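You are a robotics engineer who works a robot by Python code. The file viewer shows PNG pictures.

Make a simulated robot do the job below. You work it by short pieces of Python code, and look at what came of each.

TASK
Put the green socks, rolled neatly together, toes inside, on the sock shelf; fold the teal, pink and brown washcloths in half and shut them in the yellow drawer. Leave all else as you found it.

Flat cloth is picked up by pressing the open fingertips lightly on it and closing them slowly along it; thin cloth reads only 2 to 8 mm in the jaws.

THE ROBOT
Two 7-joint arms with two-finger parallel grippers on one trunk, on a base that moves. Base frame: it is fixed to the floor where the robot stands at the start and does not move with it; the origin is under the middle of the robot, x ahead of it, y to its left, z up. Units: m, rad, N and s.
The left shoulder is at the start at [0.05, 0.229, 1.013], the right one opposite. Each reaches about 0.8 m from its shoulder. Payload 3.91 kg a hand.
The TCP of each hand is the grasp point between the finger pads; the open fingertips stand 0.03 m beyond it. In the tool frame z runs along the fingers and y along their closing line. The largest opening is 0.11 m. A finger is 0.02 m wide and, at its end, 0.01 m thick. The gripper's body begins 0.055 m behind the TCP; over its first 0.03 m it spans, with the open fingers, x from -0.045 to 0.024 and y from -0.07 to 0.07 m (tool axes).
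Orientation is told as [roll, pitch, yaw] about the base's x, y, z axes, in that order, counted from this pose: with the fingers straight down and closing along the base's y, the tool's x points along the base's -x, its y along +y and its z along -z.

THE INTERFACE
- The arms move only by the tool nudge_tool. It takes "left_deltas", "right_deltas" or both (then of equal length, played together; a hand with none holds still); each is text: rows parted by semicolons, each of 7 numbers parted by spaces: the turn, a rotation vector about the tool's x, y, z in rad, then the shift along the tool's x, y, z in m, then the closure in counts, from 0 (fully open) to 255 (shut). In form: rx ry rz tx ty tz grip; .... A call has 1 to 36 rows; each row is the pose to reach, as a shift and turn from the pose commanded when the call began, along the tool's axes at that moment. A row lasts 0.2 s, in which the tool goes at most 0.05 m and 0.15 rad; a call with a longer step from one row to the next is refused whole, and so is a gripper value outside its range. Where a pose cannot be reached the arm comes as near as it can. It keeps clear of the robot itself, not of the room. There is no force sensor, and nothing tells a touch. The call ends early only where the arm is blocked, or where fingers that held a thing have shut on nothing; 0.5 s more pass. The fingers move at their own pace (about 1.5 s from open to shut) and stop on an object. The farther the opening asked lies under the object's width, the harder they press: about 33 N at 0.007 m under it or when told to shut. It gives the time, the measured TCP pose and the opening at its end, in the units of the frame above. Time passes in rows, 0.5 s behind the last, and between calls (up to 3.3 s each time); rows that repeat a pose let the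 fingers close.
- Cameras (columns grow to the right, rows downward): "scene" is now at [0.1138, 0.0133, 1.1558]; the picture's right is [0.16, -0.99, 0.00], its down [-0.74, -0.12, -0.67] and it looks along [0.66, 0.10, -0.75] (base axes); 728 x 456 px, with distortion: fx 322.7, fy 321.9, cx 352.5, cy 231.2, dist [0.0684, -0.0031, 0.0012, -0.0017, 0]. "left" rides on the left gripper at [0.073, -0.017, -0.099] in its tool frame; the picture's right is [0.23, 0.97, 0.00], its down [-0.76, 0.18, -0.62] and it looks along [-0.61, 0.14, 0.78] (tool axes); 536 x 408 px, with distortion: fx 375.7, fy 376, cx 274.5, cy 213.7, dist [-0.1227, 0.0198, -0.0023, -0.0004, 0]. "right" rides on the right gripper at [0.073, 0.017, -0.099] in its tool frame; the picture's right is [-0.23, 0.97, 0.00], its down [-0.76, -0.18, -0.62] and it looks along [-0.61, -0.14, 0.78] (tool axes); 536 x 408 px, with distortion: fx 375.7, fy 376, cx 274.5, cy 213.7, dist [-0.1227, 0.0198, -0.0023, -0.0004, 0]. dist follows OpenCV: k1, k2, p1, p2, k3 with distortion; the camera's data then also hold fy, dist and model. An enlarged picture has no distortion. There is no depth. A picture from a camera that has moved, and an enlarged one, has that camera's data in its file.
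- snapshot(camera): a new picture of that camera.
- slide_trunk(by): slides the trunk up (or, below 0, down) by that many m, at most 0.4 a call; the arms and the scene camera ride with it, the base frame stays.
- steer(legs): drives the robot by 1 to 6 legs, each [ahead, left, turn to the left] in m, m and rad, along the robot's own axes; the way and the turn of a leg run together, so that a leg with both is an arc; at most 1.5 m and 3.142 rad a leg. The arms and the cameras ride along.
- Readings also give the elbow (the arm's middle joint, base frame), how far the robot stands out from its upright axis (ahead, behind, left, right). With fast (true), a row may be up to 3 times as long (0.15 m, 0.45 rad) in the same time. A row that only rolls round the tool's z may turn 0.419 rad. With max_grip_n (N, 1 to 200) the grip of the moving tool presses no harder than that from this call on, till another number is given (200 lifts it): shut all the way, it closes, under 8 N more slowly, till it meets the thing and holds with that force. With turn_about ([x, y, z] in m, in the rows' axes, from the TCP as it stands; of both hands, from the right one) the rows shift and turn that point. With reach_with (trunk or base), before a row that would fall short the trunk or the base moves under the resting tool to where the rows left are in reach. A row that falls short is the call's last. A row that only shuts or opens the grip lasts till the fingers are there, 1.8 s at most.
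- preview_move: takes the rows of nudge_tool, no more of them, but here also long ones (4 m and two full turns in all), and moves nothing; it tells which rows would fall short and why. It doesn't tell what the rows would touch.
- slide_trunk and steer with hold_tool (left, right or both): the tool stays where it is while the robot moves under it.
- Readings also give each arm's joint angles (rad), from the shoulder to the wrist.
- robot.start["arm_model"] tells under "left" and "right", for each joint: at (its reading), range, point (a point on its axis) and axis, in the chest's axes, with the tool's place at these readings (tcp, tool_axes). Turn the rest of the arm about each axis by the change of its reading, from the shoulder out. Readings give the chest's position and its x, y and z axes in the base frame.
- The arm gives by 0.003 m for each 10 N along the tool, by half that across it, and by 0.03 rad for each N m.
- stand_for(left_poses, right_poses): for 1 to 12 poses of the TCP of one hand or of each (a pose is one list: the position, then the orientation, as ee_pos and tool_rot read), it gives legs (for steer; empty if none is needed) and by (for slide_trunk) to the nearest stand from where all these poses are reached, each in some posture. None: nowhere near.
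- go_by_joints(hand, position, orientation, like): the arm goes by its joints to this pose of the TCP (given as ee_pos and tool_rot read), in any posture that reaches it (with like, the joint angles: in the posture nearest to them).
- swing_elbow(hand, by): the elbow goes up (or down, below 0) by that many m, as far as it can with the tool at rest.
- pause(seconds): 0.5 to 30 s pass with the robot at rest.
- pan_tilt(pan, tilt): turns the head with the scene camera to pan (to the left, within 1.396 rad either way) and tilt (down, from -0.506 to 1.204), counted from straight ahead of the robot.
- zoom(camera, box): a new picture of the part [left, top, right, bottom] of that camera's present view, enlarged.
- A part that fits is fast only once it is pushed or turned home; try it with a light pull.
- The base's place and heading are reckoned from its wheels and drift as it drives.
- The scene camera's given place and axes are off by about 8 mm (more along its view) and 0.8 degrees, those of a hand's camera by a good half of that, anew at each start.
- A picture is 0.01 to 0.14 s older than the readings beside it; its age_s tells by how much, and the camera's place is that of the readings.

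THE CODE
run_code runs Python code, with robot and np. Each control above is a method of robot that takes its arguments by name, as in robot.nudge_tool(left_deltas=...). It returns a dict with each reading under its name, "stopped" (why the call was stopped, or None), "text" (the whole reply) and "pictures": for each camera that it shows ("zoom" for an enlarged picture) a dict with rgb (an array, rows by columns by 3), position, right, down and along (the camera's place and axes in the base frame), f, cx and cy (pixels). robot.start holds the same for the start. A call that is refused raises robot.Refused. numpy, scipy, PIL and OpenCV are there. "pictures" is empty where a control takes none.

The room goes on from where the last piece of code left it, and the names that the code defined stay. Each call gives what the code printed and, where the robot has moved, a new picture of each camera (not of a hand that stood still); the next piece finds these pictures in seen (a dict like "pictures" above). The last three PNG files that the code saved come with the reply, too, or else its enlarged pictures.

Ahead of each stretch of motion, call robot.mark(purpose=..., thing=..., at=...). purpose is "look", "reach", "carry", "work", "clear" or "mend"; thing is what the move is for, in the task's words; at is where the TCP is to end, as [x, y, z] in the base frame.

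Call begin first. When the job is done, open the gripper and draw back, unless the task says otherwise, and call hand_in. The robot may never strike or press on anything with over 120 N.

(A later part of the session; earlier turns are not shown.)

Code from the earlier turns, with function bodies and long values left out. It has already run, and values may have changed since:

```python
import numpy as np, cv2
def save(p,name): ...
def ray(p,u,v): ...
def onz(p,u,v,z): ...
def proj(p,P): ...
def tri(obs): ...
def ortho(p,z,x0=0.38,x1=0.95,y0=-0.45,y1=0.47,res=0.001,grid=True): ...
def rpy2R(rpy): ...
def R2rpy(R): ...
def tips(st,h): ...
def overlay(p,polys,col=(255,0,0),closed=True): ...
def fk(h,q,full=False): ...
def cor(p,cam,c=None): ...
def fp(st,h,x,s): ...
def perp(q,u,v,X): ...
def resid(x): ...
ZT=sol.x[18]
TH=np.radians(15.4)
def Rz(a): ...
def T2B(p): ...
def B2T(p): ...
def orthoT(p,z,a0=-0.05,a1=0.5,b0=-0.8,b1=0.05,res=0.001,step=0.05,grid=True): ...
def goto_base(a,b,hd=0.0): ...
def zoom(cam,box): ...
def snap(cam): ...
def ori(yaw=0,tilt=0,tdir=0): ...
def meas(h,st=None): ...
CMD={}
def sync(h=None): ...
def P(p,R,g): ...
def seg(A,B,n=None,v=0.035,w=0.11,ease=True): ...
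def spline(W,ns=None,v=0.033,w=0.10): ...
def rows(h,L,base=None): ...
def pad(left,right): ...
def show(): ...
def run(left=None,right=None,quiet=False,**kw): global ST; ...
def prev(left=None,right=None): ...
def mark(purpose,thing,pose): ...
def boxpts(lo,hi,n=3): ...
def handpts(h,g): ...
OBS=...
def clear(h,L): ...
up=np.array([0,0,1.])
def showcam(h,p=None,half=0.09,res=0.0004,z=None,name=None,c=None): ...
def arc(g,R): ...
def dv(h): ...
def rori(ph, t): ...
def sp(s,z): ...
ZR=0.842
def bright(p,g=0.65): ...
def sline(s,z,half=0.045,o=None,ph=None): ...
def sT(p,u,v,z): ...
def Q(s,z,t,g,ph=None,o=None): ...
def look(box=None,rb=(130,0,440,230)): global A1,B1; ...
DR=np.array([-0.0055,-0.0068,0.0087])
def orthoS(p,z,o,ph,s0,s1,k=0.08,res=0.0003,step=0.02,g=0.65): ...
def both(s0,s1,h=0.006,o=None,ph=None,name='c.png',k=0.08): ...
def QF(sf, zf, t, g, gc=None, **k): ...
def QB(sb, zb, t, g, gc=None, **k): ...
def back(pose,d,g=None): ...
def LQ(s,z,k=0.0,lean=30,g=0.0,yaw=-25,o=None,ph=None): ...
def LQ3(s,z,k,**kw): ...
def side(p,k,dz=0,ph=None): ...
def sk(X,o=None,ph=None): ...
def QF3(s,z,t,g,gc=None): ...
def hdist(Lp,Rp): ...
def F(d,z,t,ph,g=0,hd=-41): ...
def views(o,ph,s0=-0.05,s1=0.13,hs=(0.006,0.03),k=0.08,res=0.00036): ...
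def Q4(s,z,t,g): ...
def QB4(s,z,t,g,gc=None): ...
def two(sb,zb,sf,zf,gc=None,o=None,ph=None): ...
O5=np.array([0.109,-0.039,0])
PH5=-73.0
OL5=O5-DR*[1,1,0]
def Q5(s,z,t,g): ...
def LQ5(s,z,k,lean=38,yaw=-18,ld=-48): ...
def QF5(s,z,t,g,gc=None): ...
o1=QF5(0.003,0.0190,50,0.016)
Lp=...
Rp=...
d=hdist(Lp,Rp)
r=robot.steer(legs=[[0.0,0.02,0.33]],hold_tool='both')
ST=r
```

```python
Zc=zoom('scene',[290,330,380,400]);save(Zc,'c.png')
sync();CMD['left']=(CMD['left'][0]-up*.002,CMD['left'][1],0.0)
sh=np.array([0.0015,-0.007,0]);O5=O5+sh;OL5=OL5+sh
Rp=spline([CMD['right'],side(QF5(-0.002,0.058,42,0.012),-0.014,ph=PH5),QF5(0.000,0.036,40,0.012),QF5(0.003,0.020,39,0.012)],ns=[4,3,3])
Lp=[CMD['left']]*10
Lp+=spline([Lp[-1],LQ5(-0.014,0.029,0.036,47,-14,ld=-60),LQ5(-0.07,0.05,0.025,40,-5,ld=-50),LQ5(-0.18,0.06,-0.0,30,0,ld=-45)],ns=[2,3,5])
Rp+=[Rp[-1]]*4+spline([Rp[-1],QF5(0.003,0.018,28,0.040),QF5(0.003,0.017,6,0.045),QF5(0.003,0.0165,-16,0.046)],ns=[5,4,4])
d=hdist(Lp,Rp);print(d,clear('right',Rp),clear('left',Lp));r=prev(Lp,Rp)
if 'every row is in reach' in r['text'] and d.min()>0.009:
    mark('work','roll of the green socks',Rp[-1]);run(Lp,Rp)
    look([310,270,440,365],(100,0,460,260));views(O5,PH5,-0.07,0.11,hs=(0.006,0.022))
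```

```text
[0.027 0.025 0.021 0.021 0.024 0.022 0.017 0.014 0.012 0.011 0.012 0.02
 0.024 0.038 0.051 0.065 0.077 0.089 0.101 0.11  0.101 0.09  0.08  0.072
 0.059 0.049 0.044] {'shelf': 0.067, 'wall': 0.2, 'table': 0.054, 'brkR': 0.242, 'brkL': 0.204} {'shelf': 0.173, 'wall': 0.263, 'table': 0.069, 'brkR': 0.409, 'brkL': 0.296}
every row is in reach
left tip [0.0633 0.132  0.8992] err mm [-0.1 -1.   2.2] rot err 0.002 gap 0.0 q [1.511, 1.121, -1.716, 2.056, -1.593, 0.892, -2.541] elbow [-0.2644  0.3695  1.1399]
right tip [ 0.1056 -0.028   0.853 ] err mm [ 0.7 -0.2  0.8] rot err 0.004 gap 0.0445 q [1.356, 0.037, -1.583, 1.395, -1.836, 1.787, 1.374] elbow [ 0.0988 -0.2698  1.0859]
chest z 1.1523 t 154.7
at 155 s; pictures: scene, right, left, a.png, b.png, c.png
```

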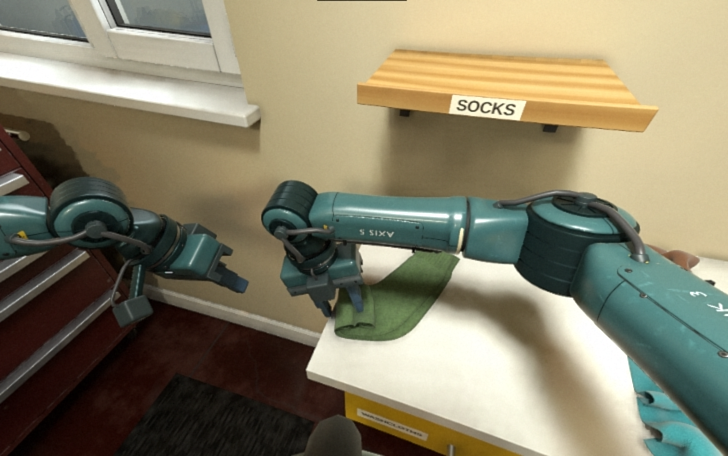

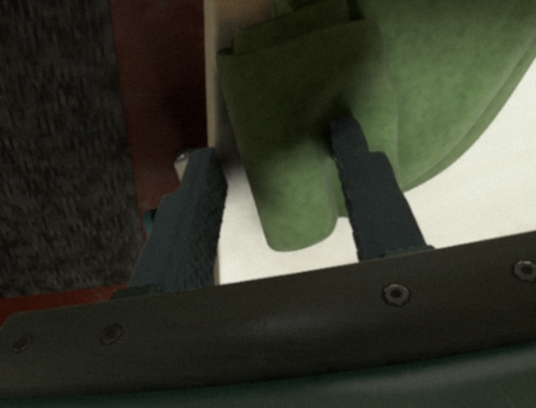

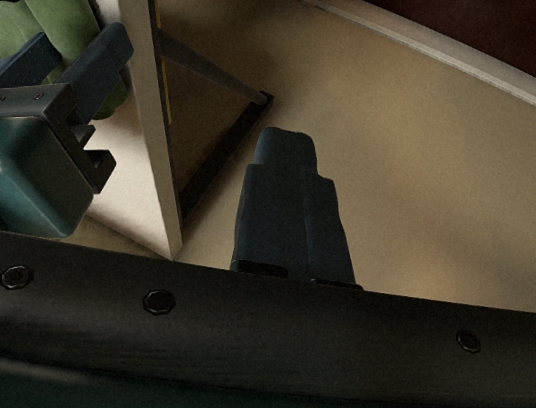

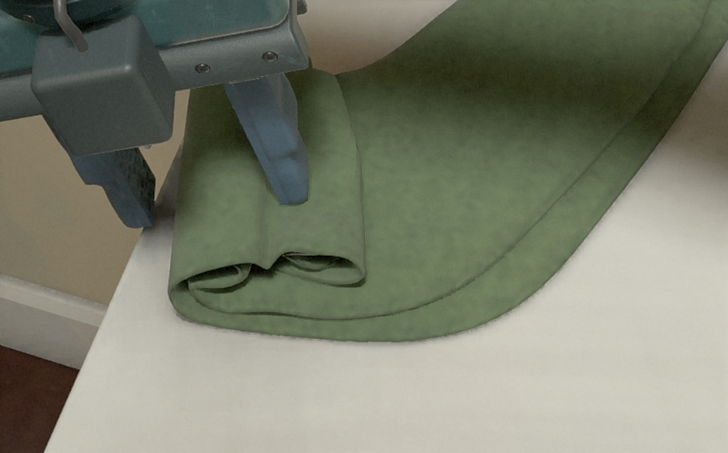

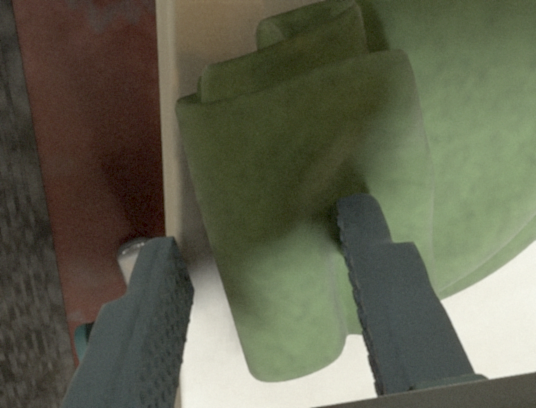

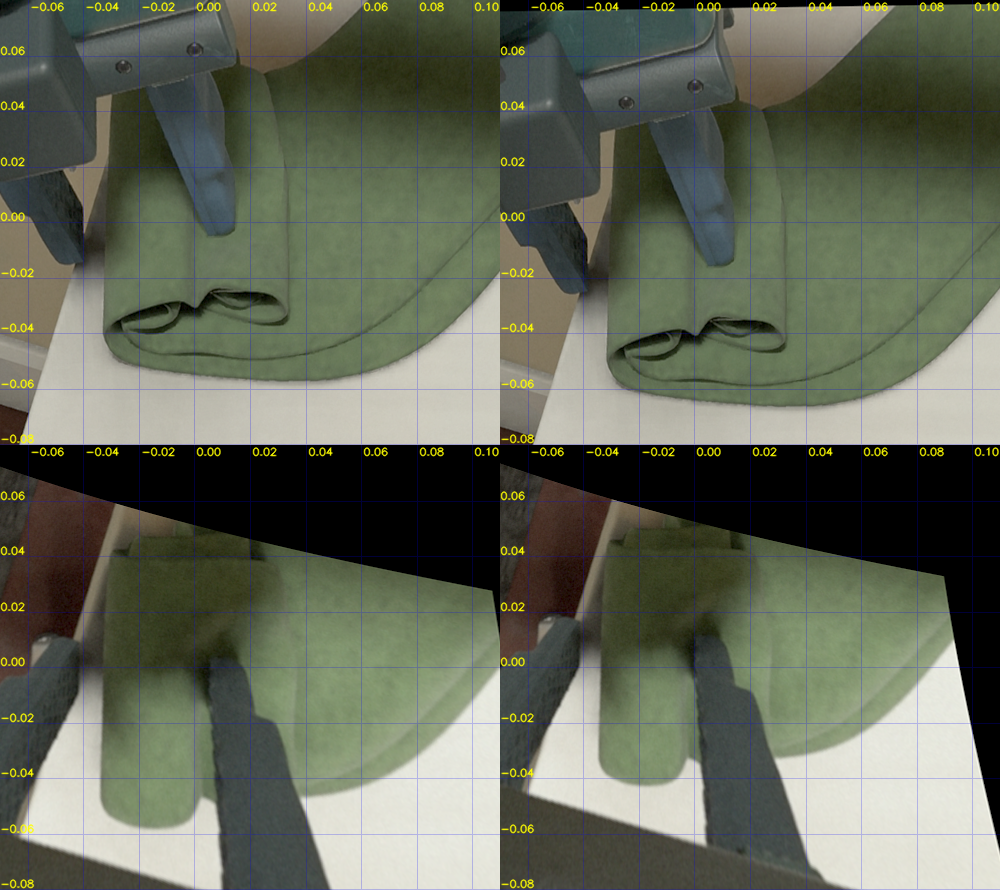

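```python
Lst=[QF5(0.003,0.0165,t,g) for t,g in ((-18,0.039),(-21,0.033),(-25,0.027),(-29,0.021),(-32,0.016))]+[QF5(0.003,0.0165,-33,0.011,0.0)]
Lst+=[Lst[-1]]
p0=Lst[-1][0]*[1,1,0]
def F(d,z,t,ph,g=0,hd=-46):return P(p0+dv(hd)*d+up*(ZR+z),rori(ph,t),g)
e=F(0.094,0.034,48,-19)
Fl=spline([Lst[-1],F(0.007,0.031,-10,-66),F(0.034,0.052,24,-48),F(0.068,0.050,40,-30),e],ns=[4,6,5,4])
print(clear('right',Lst+Fl),e[0]);r=prev(right=Lst+Fl)
if 'every row is in reach' in r['text']:
    mark('work','roll of the green socks',Lst[-1]);run(right=Lst,quiet=True);print('gap',ST['right_finger_gap'])
    save(bright(zoom('scene',[320,280,420,355])),'c.png')
    if ST['right_finger_gap']>0.006:
        mark('work','roll of the green socks',e);run(right=Fl)
    look([340,250,480,360],(60,0,460,260))
```

```text
{'shelf': 0.01, 'wall': 0.073, 'table': 0.048, 'brkR': 0.116, 'brkL': 0.115} [ 0.1753 -0.1121  0.876 ]
every row is in reach
gap 0.0088
left tip [0.0632 0.1324 0.8991] err mm [-0.2 -0.6  2.1] rot err 0.002 gap 0.0 q [1.531, 1.121, -1.737, 2.056, -1.588, 0.883, -2.543] elbow [-0.2643  0.3705  1.142 ]
right tip [ 0.175  -0.1129  0.8761] err mm [-0.3 -0.8  0.1] rot err 0.002 gap 0.0082 q [1.285, 0.356, -1.426, 0.867, -1.04, 1.78, -0.394] elbow [ 0.1134 -0.3683  1.07  ]
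chest z 1.1518 t 160.8
at 161 s; pictures: scene, right, c.png, a.png, b.png
```

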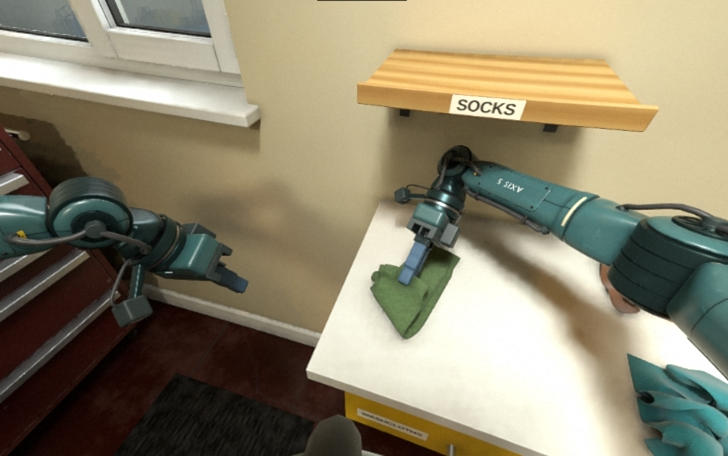

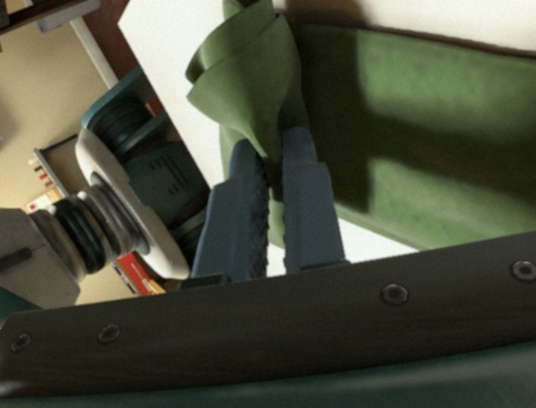

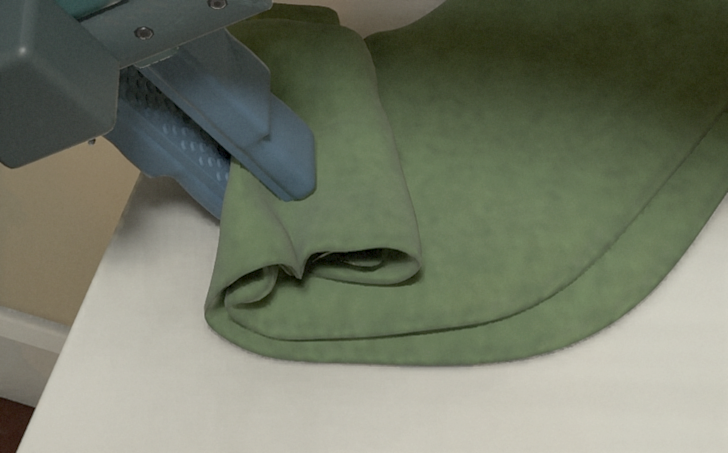

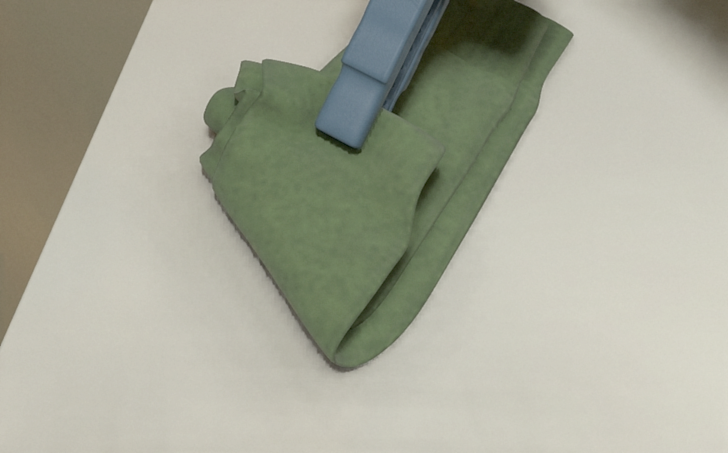

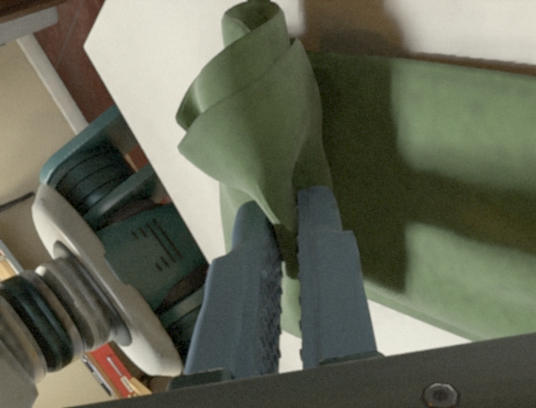

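```python
O6=CMD['right'][0]*[1,1,0];PH6=-19.0
A1=zoom('scene',[345,235,485,355])
views(O6,PH6,-0.11,0.15,hs=(0.005,0.025),k=0.09,res=0.00045)
save(bright(zoom('scene',[360,250,440,320]),0.55),'a.png')
Zc=zoom('scene',[290,330,380,400]);save(Zc,'b.png')
```

```text
at 163 s; pictures: c.png, a.png, b.png
```

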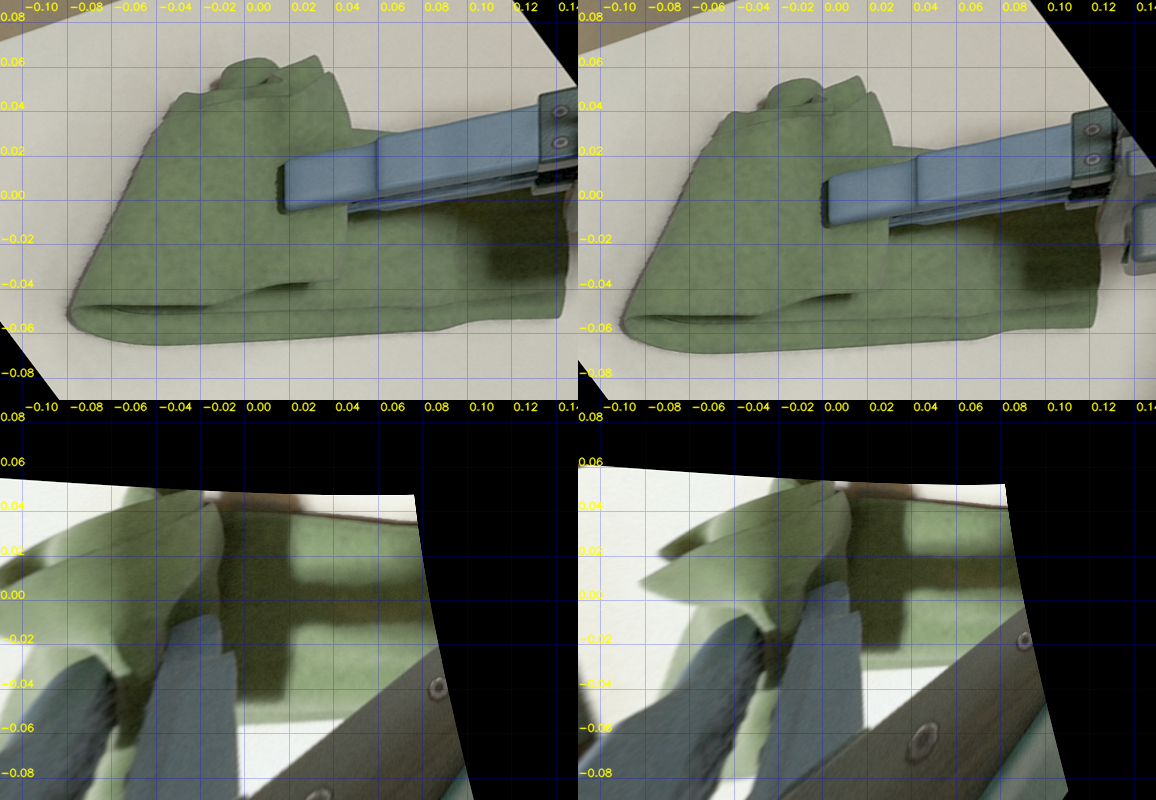

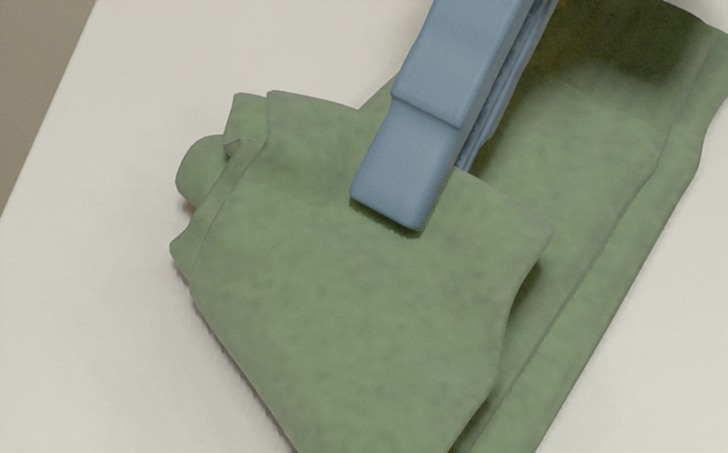

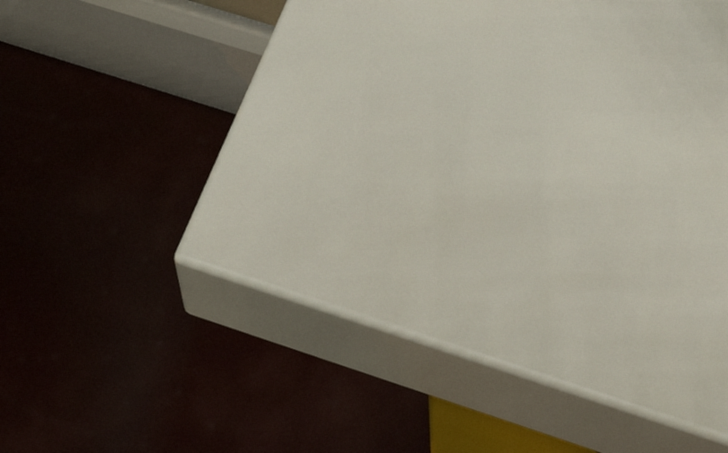

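```python
print(B2T(onz(Zc,175,259,ZT)))
O6=O6+dv(PH6+90)*(-0.005)
def T6(sb,zb,sf,zf,gc=None,k=0.0):return two(sb,zb,sf,zf,gc,o=O6+dv(PH6+90)*k,ph=PH6)
W=[CMD['right'],T6(-0.005,0.031,0.001,0.024,0.0),T6(-0.008,0.031,0.002,0.021),T6(-0.009,0.027,0.012,0.017),T6(-0.009,0.024,0.028,0.016),T6(-0.009,0.023,0.042,0.018)]
Lst=spline(W,ns=[2,1,4,3,3])
W=[Lst[-1],T6(-0.010,0.040,0.041,0.044),T6(-0.040,0.040,0.010,0.052,k=0.005),T6(-0.064,0.026,-0.016,0.042,k=0.009)]
Lst+=spline(W,ns=[3,3,3])
print(clear('right',Lst));r=prev(right=Lst)
if 'every row is in reach' in r['text']:
    mark('work','roll of the green socks',Lst[-1]);run(right=Lst)
    look([345,235,485,355],(60,0,460,260));views(O6,PH6,-0.11,0.15,hs=(0.005,0.025),k=0.09,res=0.00045)
```

```text
[-0.001  -0.0012  0.8333]
{'shelf': 0.013, 'wall': 0.073, 'table': 0.038, 'brkR': 0.114, 'brkL': 0.119}
every row is in reach
left tip [0.0632 0.1325 0.899 ] err mm [-0.2 -0.4  2. ] rot err 0.002 gap 0.0 q [1.529, 1.121, -1.737, 2.056, -1.588, 0.883, -2.543] elbow [-0.2641  0.3704  1.1432]
right tip [ 0.1385 -0.0948  0.8764] err mm [-0.3  0.5  0.4] rot err 0.002 gap 0.0517 q [1.548, 0.349, -1.761, 1.843, -1.916, 1.564, 0.599] elbow [ 0.1234 -0.3628  1.142 ]
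chest z 1.1523 t 167.4
at 167 s; pictures: scene, right, a.png, b.png, c.png
```

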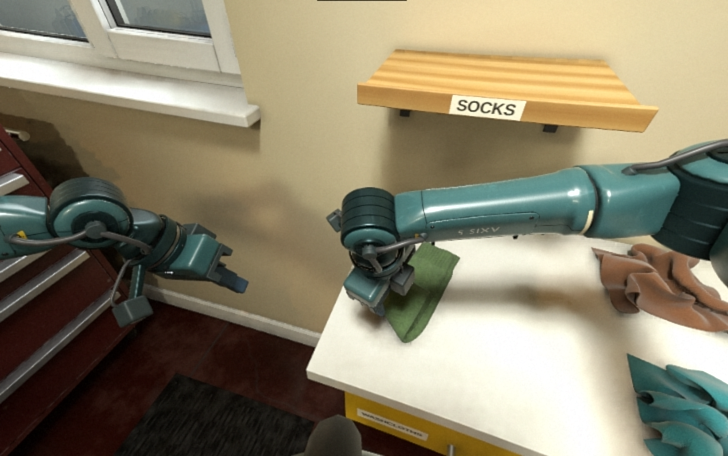

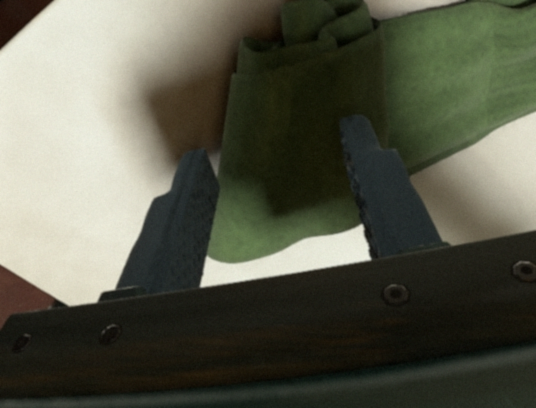

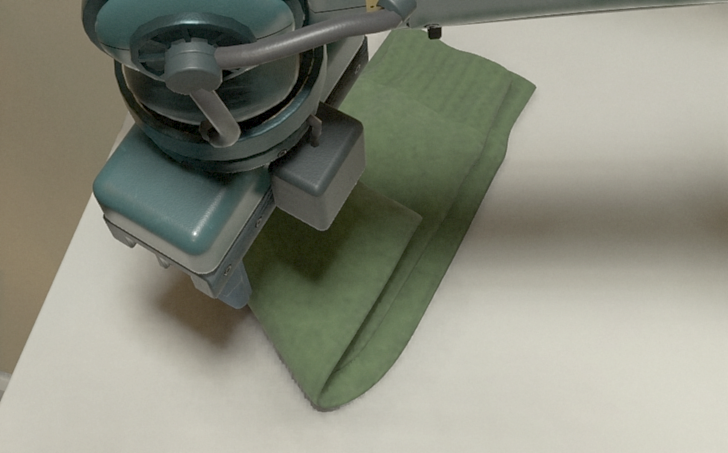

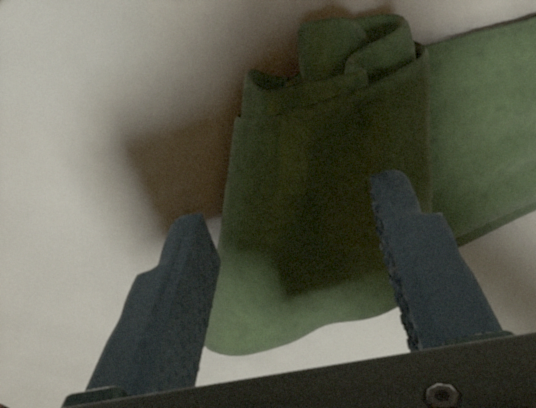

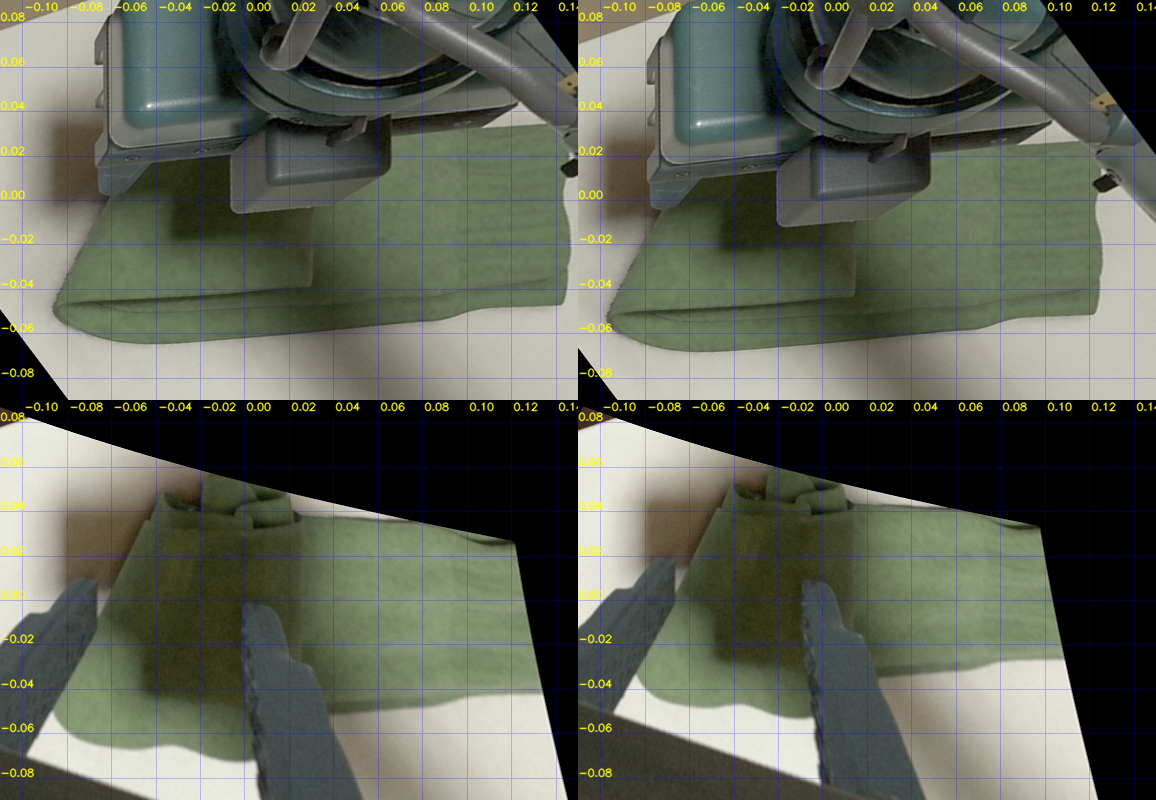

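```python
O7=O6+dv(PH6+90)*0.008;PH7=-19.0
def QF7(s,z,t,g,gc=None):return QF(s,z,t,g,gc,o=O7,ph=PH7)
Lst=spline([CMD['right'],QF7(-0.016,0.028,-19,0.053),QF7(-0.016,0.020,-17,0.053)],ns=[2,2])
Lst+=[QF7(-0.016,0.020,t,g) for t,g in ((-19,0.046),(-22,0.039),(-26,0.032),(-30,0.026),(-33,0.020))]+[QF7(-0.016,0.020,-35,0.014,0.0)]
Lst+=[Lst[-1]]
p0=O7+dv(PH7)*(-0.016)
def F(d,z,t,ph,g=0,hd=-15,k=0):return P(p0+dv(hd)*d+dv(hd+90)*k+up*(ZR+z),rori(ph,t),g)
e=F(0.020,0.040,48,-16,k=-0.004)
Fl=spline([Lst[-1],F(-0.022,0.036,-20,-18),F(-0.026,0.056,6,-17),F(-0.006,0.056,30,-16,k=-0.002),e],ns=[3,5,4,4])
print(clear('right',Lst+Fl),e[0]);r=prev(right=Lst+Fl)
if 'every row is in reach' in r['text']:
    mark('work','roll of the green socks',Lst[-1]);run(right=Lst,quiet=True);print('gap',ST['right_finger_gap'])
    save(bright(zoom('right',[100,0,460,260])),'c.png')
    if ST['right_finger_gap']>0.006:
        mark('work','roll of the green socks',e);run(right=Fl)
    look([345,245,485,355],(60,0,460,260))
```

```text
{'shelf': -0.005, 'wall': 0.066, 'table': 0.054, 'brkR': 0.117, 'brkL': 0.104} [ 0.1795 -0.1131  0.882 ]
every row is in reach
gap 0.0082
left tip [0.0631 0.1323 0.8991] err mm [-0.3 -0.6  2.1] rot err 0.002 gap 0.0 q [1.529, 1.121, -1.737, 2.056, -1.59, 0.883, -2.543] elbow [-0.2641  0.3704  1.1432]
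right tip [ 0.1799 -0.1129  0.8822] err mm [0.5 0.2 0.2] rot err 0.003 gap 0.0078 q [1.3, 0.311, -1.424, 0.791, -1.059, 1.838, -0.456] elbow [ 0.1131 -0.3538  1.0751]
chest z 1.1523 t 173.6
at 174 s; pictures: scene, right, c.png, a.png, b.png
```

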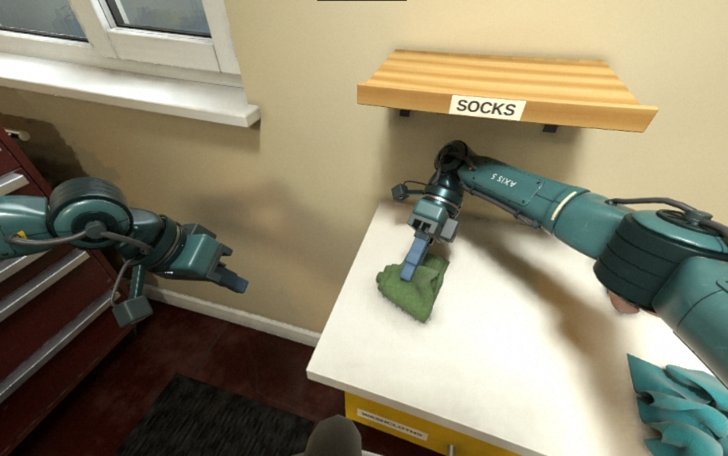

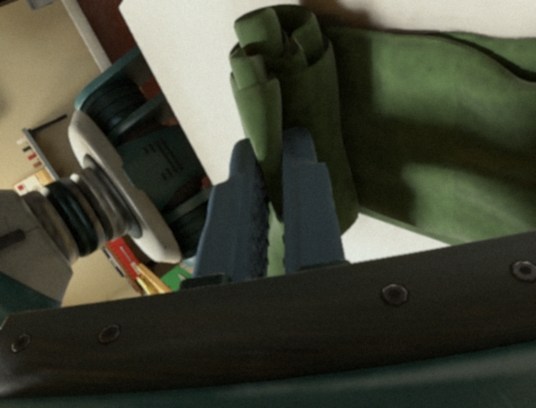

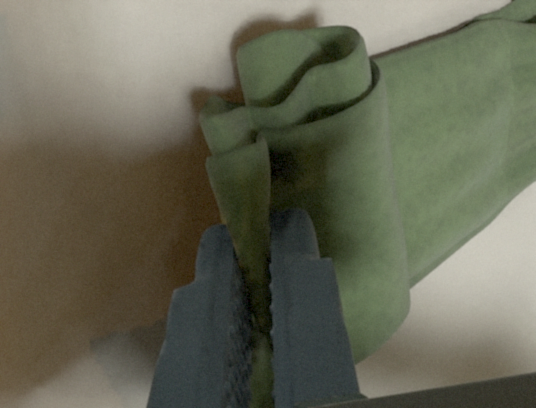

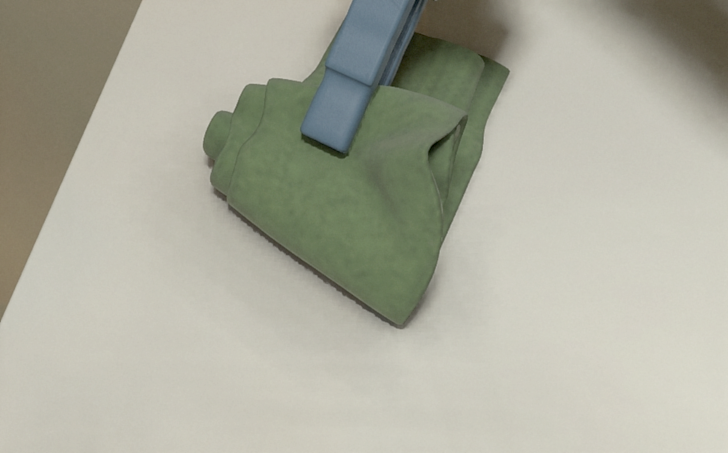

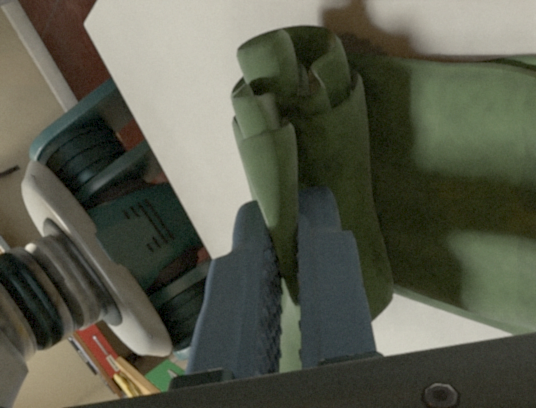

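```python
save(bright(zoom('right',[200,0,400,200]),0.5),'b.png')
save(bright(zoom('left',[0,0,260,200]),0.5),'a.png')
O8=CMD['right'][0]*[1,1,0];PH8=-16.0
A1=zoom('scene',[350,235,480,345])
views(O8,PH8,-0.09,0.13,hs=(0.005,0.03),k=0.09,res=0.0004)
```

```text
at 174 s; pictures: b.png, a.png, c.png
```

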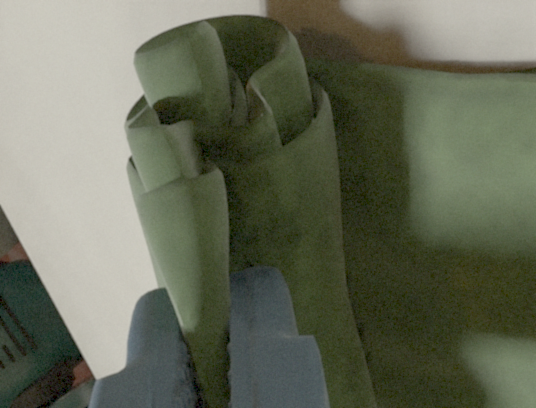

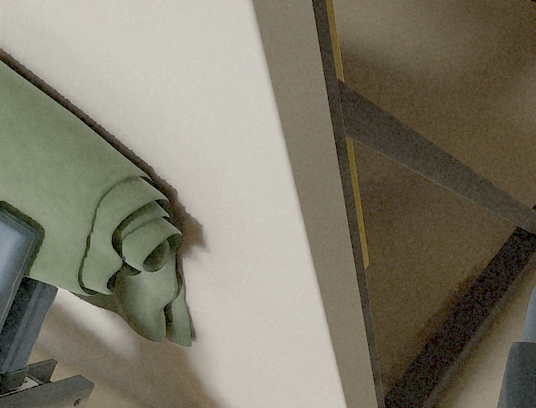

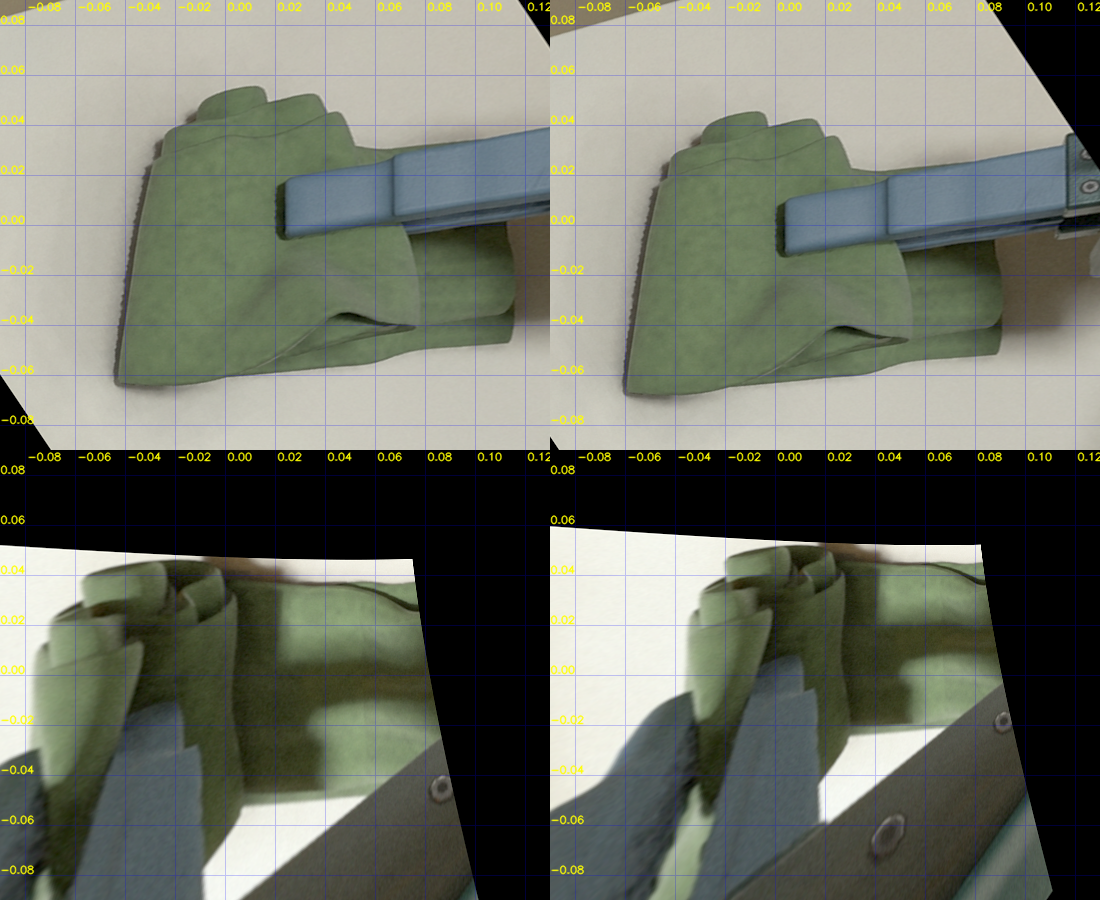

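```python
import inspect
show()
```

```text
left tip [0.0631 0.1323 0.8991] err mm [-0.3 -0.6  2.1] rot err 0.002 gap 0.0 q [1.529, 1.121, -1.737, 2.056, -1.59, 0.883, -2.543] elbow [-0.2641  0.3704  1.1432]
right tip [ 0.1799 -0.1129  0.8822] err mm [0.5 0.2 0.2] rot err 0.003 gap 0.0078 q [1.3, 0.311, -1.424, 0.791, -1.059, 1.838, -0.456] elbow [ 0.1131 -0.3538  1.0751]
chest z 1.1523 t 173.6
at 174 s; pictures: none, as the robot has not moved
```

```python
S=snap('scene');L=snap('left');R_=snap('right')
save(bright(S),'a.png');save(bright(L),'b.png');save(bright(R_),'c.png')
print(O8,PH8)
```

```text
[ 0.1795 -0.1131  0.    ] -16.0
at 174 s; pictures: a.png, b.png, c.png
```

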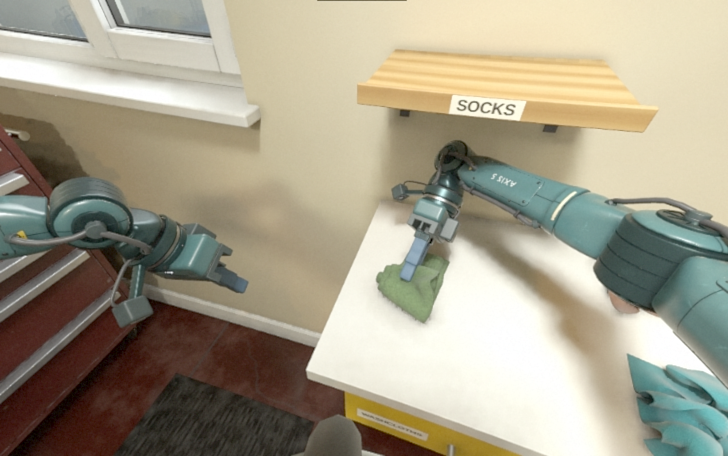

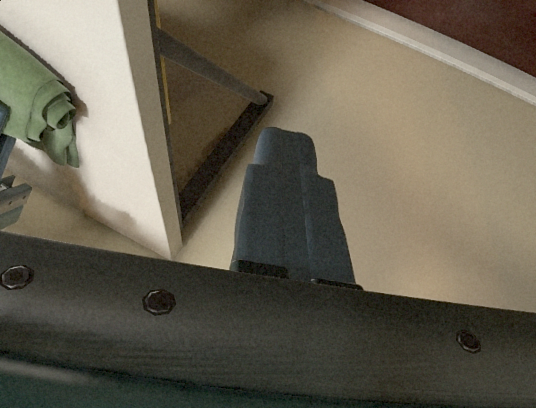

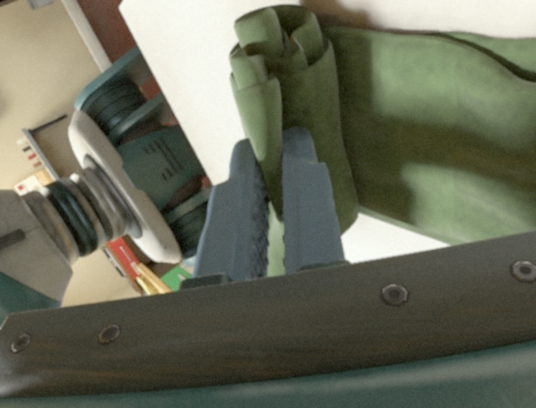

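```python
A1=zoom('scene',(350,225,480,335));save(bright(A1),'a.png')
B1=zoom('right',(170,0,536,270));save(bright(B1),'b.png')
C1=zoom('left',(0,10,160,200));save(bright(C1),'c.png')
```

```text
at 174 s; pictures: a.png, b.png, c.png
```

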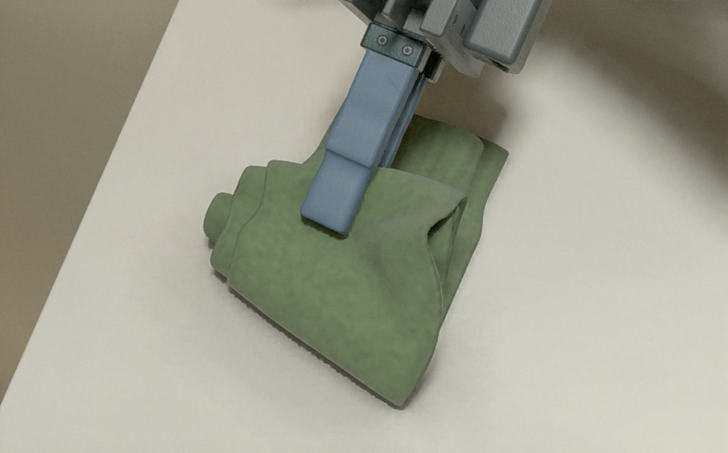

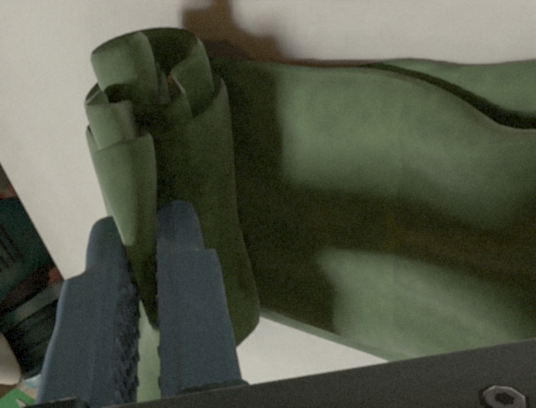

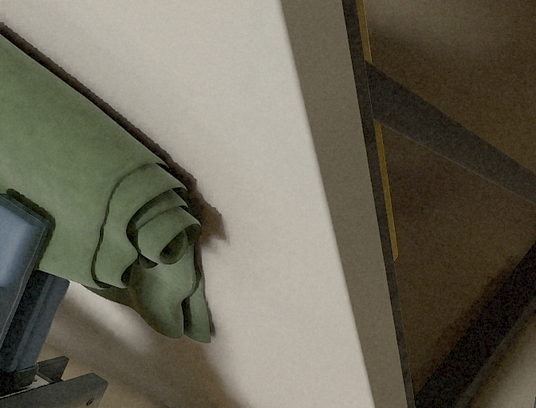

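```python
B1=zoom('right',(220,0,350,100));save(bright(B1,0.5),'b.png')
C1=zoom('left',(10,70,100,180));save(bright(C1,0.5),'c.png')
for n,p in (('scene',A1),('right',B1),('left',C1)):
    print(n,B2T(p['position']),Rz(-TH)@np.array(p['along']),Rz(-TH)@np.array(p['right']),Rz(-TH)@np.array(p['down']),p['rgb'].shape)
r1=np.hstack([orthoS(A1,ZT+h,O8-DR,PH8,-0.07,0.13,0.09,0.0004) for h in (0.006,0.035)]);save(r1,'a.png')
```

```text
scene [-0.1933 -0.1386  1.3093] [ 0.7089  0.2356 -0.6648] [ 0.3113 -0.9503 -0.005 ] [-0.633  -0.2034 -0.747 ] (453, 728, 3)
right [ 0.3022 -0.0733  0.9574] [-0.8153 -0.4    -0.4184] [ 0.5659 -0.3979 -0.722 ] [ 0.1222 -0.8257  0.5509] (408, 536, 3)
left [-0.0465  0.1549  0.99  ] [ 0.8528 -0.1062 -0.5112] [-0.144   0.8932 -0.4259] [0.5019 0.4369 0.7465] (408, 536, 3)
at 174 s; pictures: b.png, c.png, a.png
```

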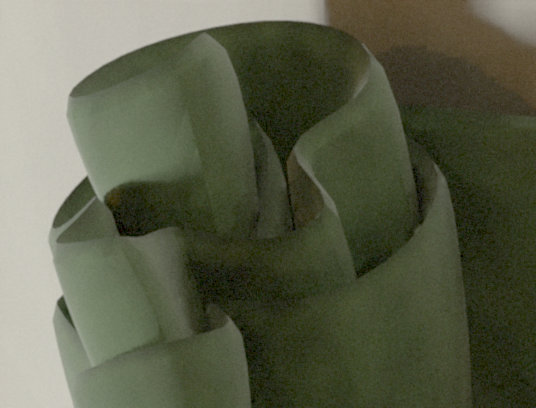

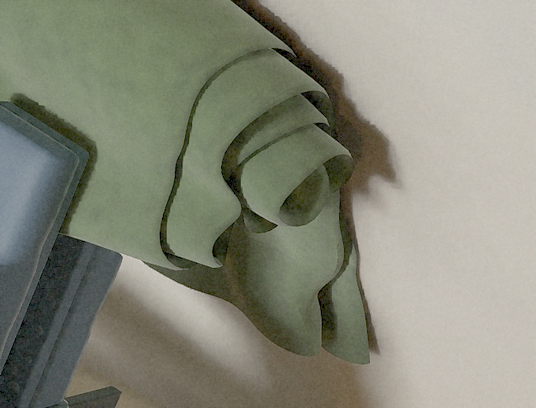

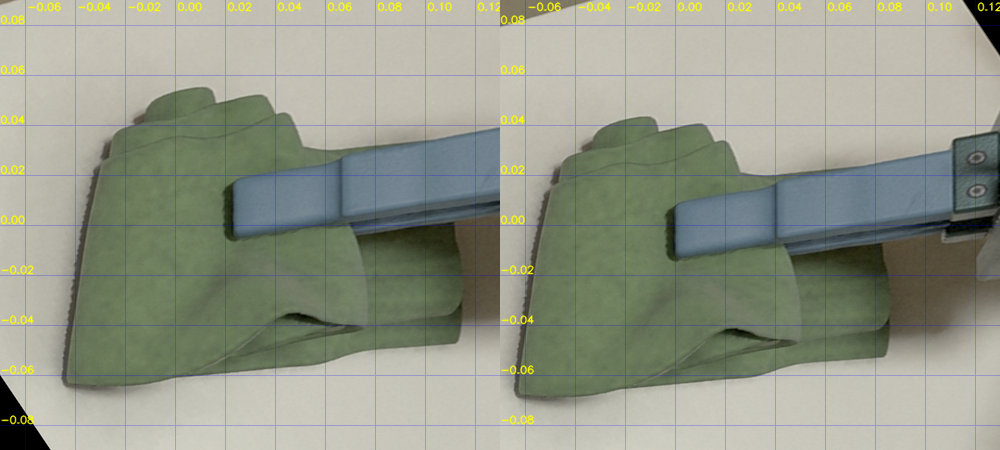

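```python
print(OBS)
for z in (0.02,0.035):
  for t in (20,30,40,48,55,62):
    print(z,t,[ (s,min((v,k) for k,v in clear('right',[Q(s,z,t,0.008,o=O8,ph=PH8)]).items() if k!='table')) for s in (0,0.02,0.04,0.06)])
```

```text
{'shelf': ([0.226, -0.326, 1.148], [0.455, -0.006, 1.175]), 'wall': ([0.453, -2, 0], [1, 2, 2]), 'table': ([0, -0.772, 0.8], [0.453, 0, np.float64(0.8333441201205437)]), 'brkR': ([0.43, -0.315, 1.05], [0.455, -0.295, 1.15]), 'brkL': ([0.43, -0.037, 1.05], [0.455, -0.017, 1.15])}
0.02 20 [(0, (0.029, 'shelf')), (0.02, (0.029, 'shelf')), (0.04, (0.029, 'shelf')), (0.06, (0.029, 'shelf'))]
0.02 30 [(0, (0.045, 'shelf')), (0.02, (0.045, 'shelf')), (0.04, (0.045, 'shelf')), (0.06, (0.045, 'shelf'))]
0.02 40 [(0, (0.067, 'shelf')), (0.02, (0.067, 'shelf')), (0.04, (0.049, 'wall')), (0.06, (0.03, 'wall'))]
0.02 48 [(0, (0.066, 'wall')), (0.02, (0.047, 'wall')), (0.04, (0.028, 'wall')), (0.06, (0.009, 'wall'))]
0.02 55 [(0, (0.05, 'wall')), (0.02, (0.031, 'wall')), (0.04, (0.012, 'wall')), (0.06, (-0.007, 'wall'))]
0.02 62 [(0, (0.037, 'wall')), (0.02, (0.018, 'wall')), (0.04, (-0.002, 'wall')), (0.06, (-0.021, 'wall'))]
0.035 20 [(0, (0.014, 'shelf')), (0.02, (0.014, 'shelf')), (0.04, (0.014, 'shelf')), (0.06, (0.014, 'shelf'))]
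0.035 30 [(0, (0.03, 'shelf')), (0.02, (0.03, 'shelf')), (0.04, (0.03, 'shelf')), (0.06, (0.03, 'shelf'))]
0.035 40 [(0, (0.052, 'shelf')), (0.02, (0.052, 'shelf')), (0.04, (0.049, 'wall')), (0.06, (0.03, 'wall'))]
0.035 48 [(0, (0.066, 'wall')), (0.02, (0.047, 'wall')), (0.04, (0.028, 'wall')), (0.06, (0.009, 'wall'))]
0.035 55 [(0, (0.05, 'wall')), (0.02, (0.031, 'wall')), (0.04, (0.012, 'wall')), (0.06, (-0.007, 'wall'))]
0.035 62 [(0, (0.037, 'wall')), (0.02, (0.018, 'wall')), (0.04, (-0.002, 'wall')), (0.06, (-0.021, 'wall'))]
at 174 s; pictures: none, as the robot has not moved
```

```python
c=CMD['right'];print(c[2])
k=dict(o=O8,ph=PH8)
W=[c,Q(0.019,0.043,48,c[2],**k),Q(0.037,0.037,48,c[2],**k)]
Lr=spline(W,[3,3]);print(clear('right',Lr))
r=prev(right=Lr)
assert 'every row is in reach' in r['text']
mark('work','green socks',W[-1]);run(right=Lr)
A1=zoom('scene',(350,225,480,335));save(bright(A1),'a.png')
B1=zoom('right',(170,0,536,270));save(bright(B1,0.55),'b.png')
C1=zoom('left',(0,60,130,220));save(bright(C1),'c.png')
```

```text
0.0
{'shelf': 0.066, 'wall': 0.031, 'table': 0.051, 'brkR': 0.091, 'brkL': 0.089}
every row is in reach
left tip [0.0634 0.1326 0.899 ] err mm [ 0.  -0.3  2. ] rot err 0.002 gap 0.0 q [1.529, 1.121, -1.737, 2.056, -1.59, 0.883, -2.543] elbow [-0.2641  0.3704  1.1432]
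right tip [ 0.215  -0.1228  0.8792] err mm [-0.   0.5  0.2] rot err 0.006 gap 0.0078 q [1.342, 0.143, -1.456, 0.368, -1.107, 1.957, -0.691] elbow [ 0.1088 -0.3017  1.0841]
chest z 1.1523 t 175.2
at 176 s; pictures: scene, right, a.png, b.png, c.png
```

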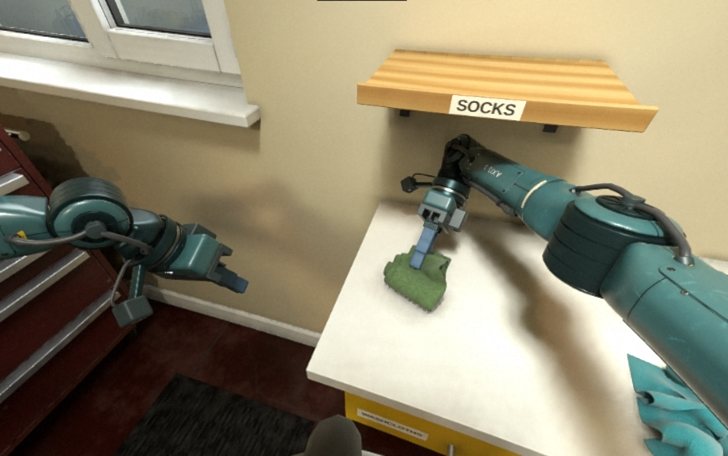

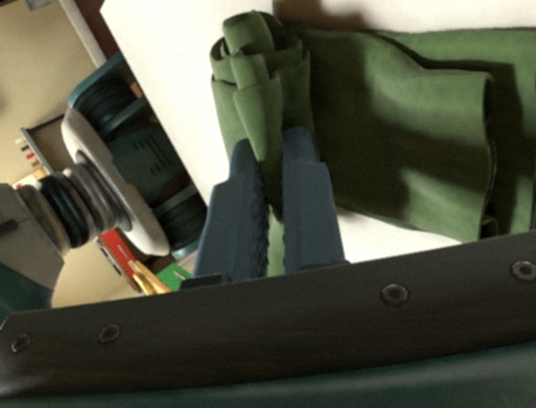

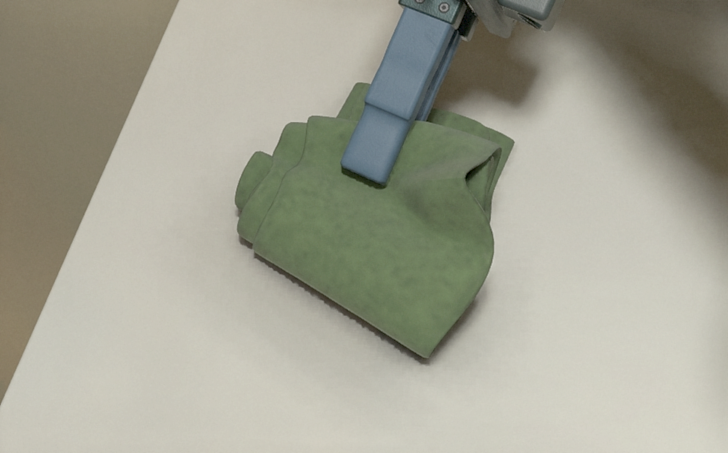

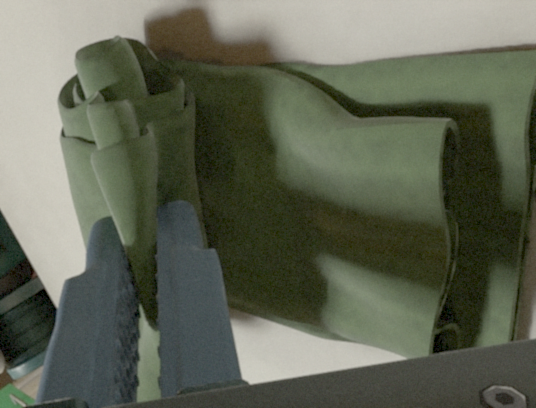

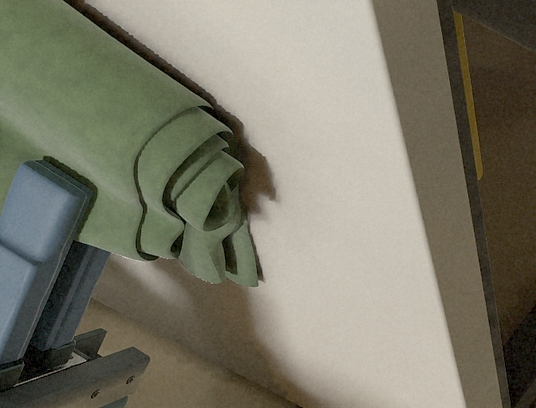

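```python
views(O8,PH8,-0.05,0.15,hs=(0.006,0.03),k=0.09,res=0.0004)
B1=zoom('right',(190,0,330,110));save(bright(B1,0.5),'b.png')
C1=zoom('left',(10,80,90,190));save(bright(C1,0.5),'a.png')
```

```text
at 177 s; pictures: c.png, b.png, a.png
```

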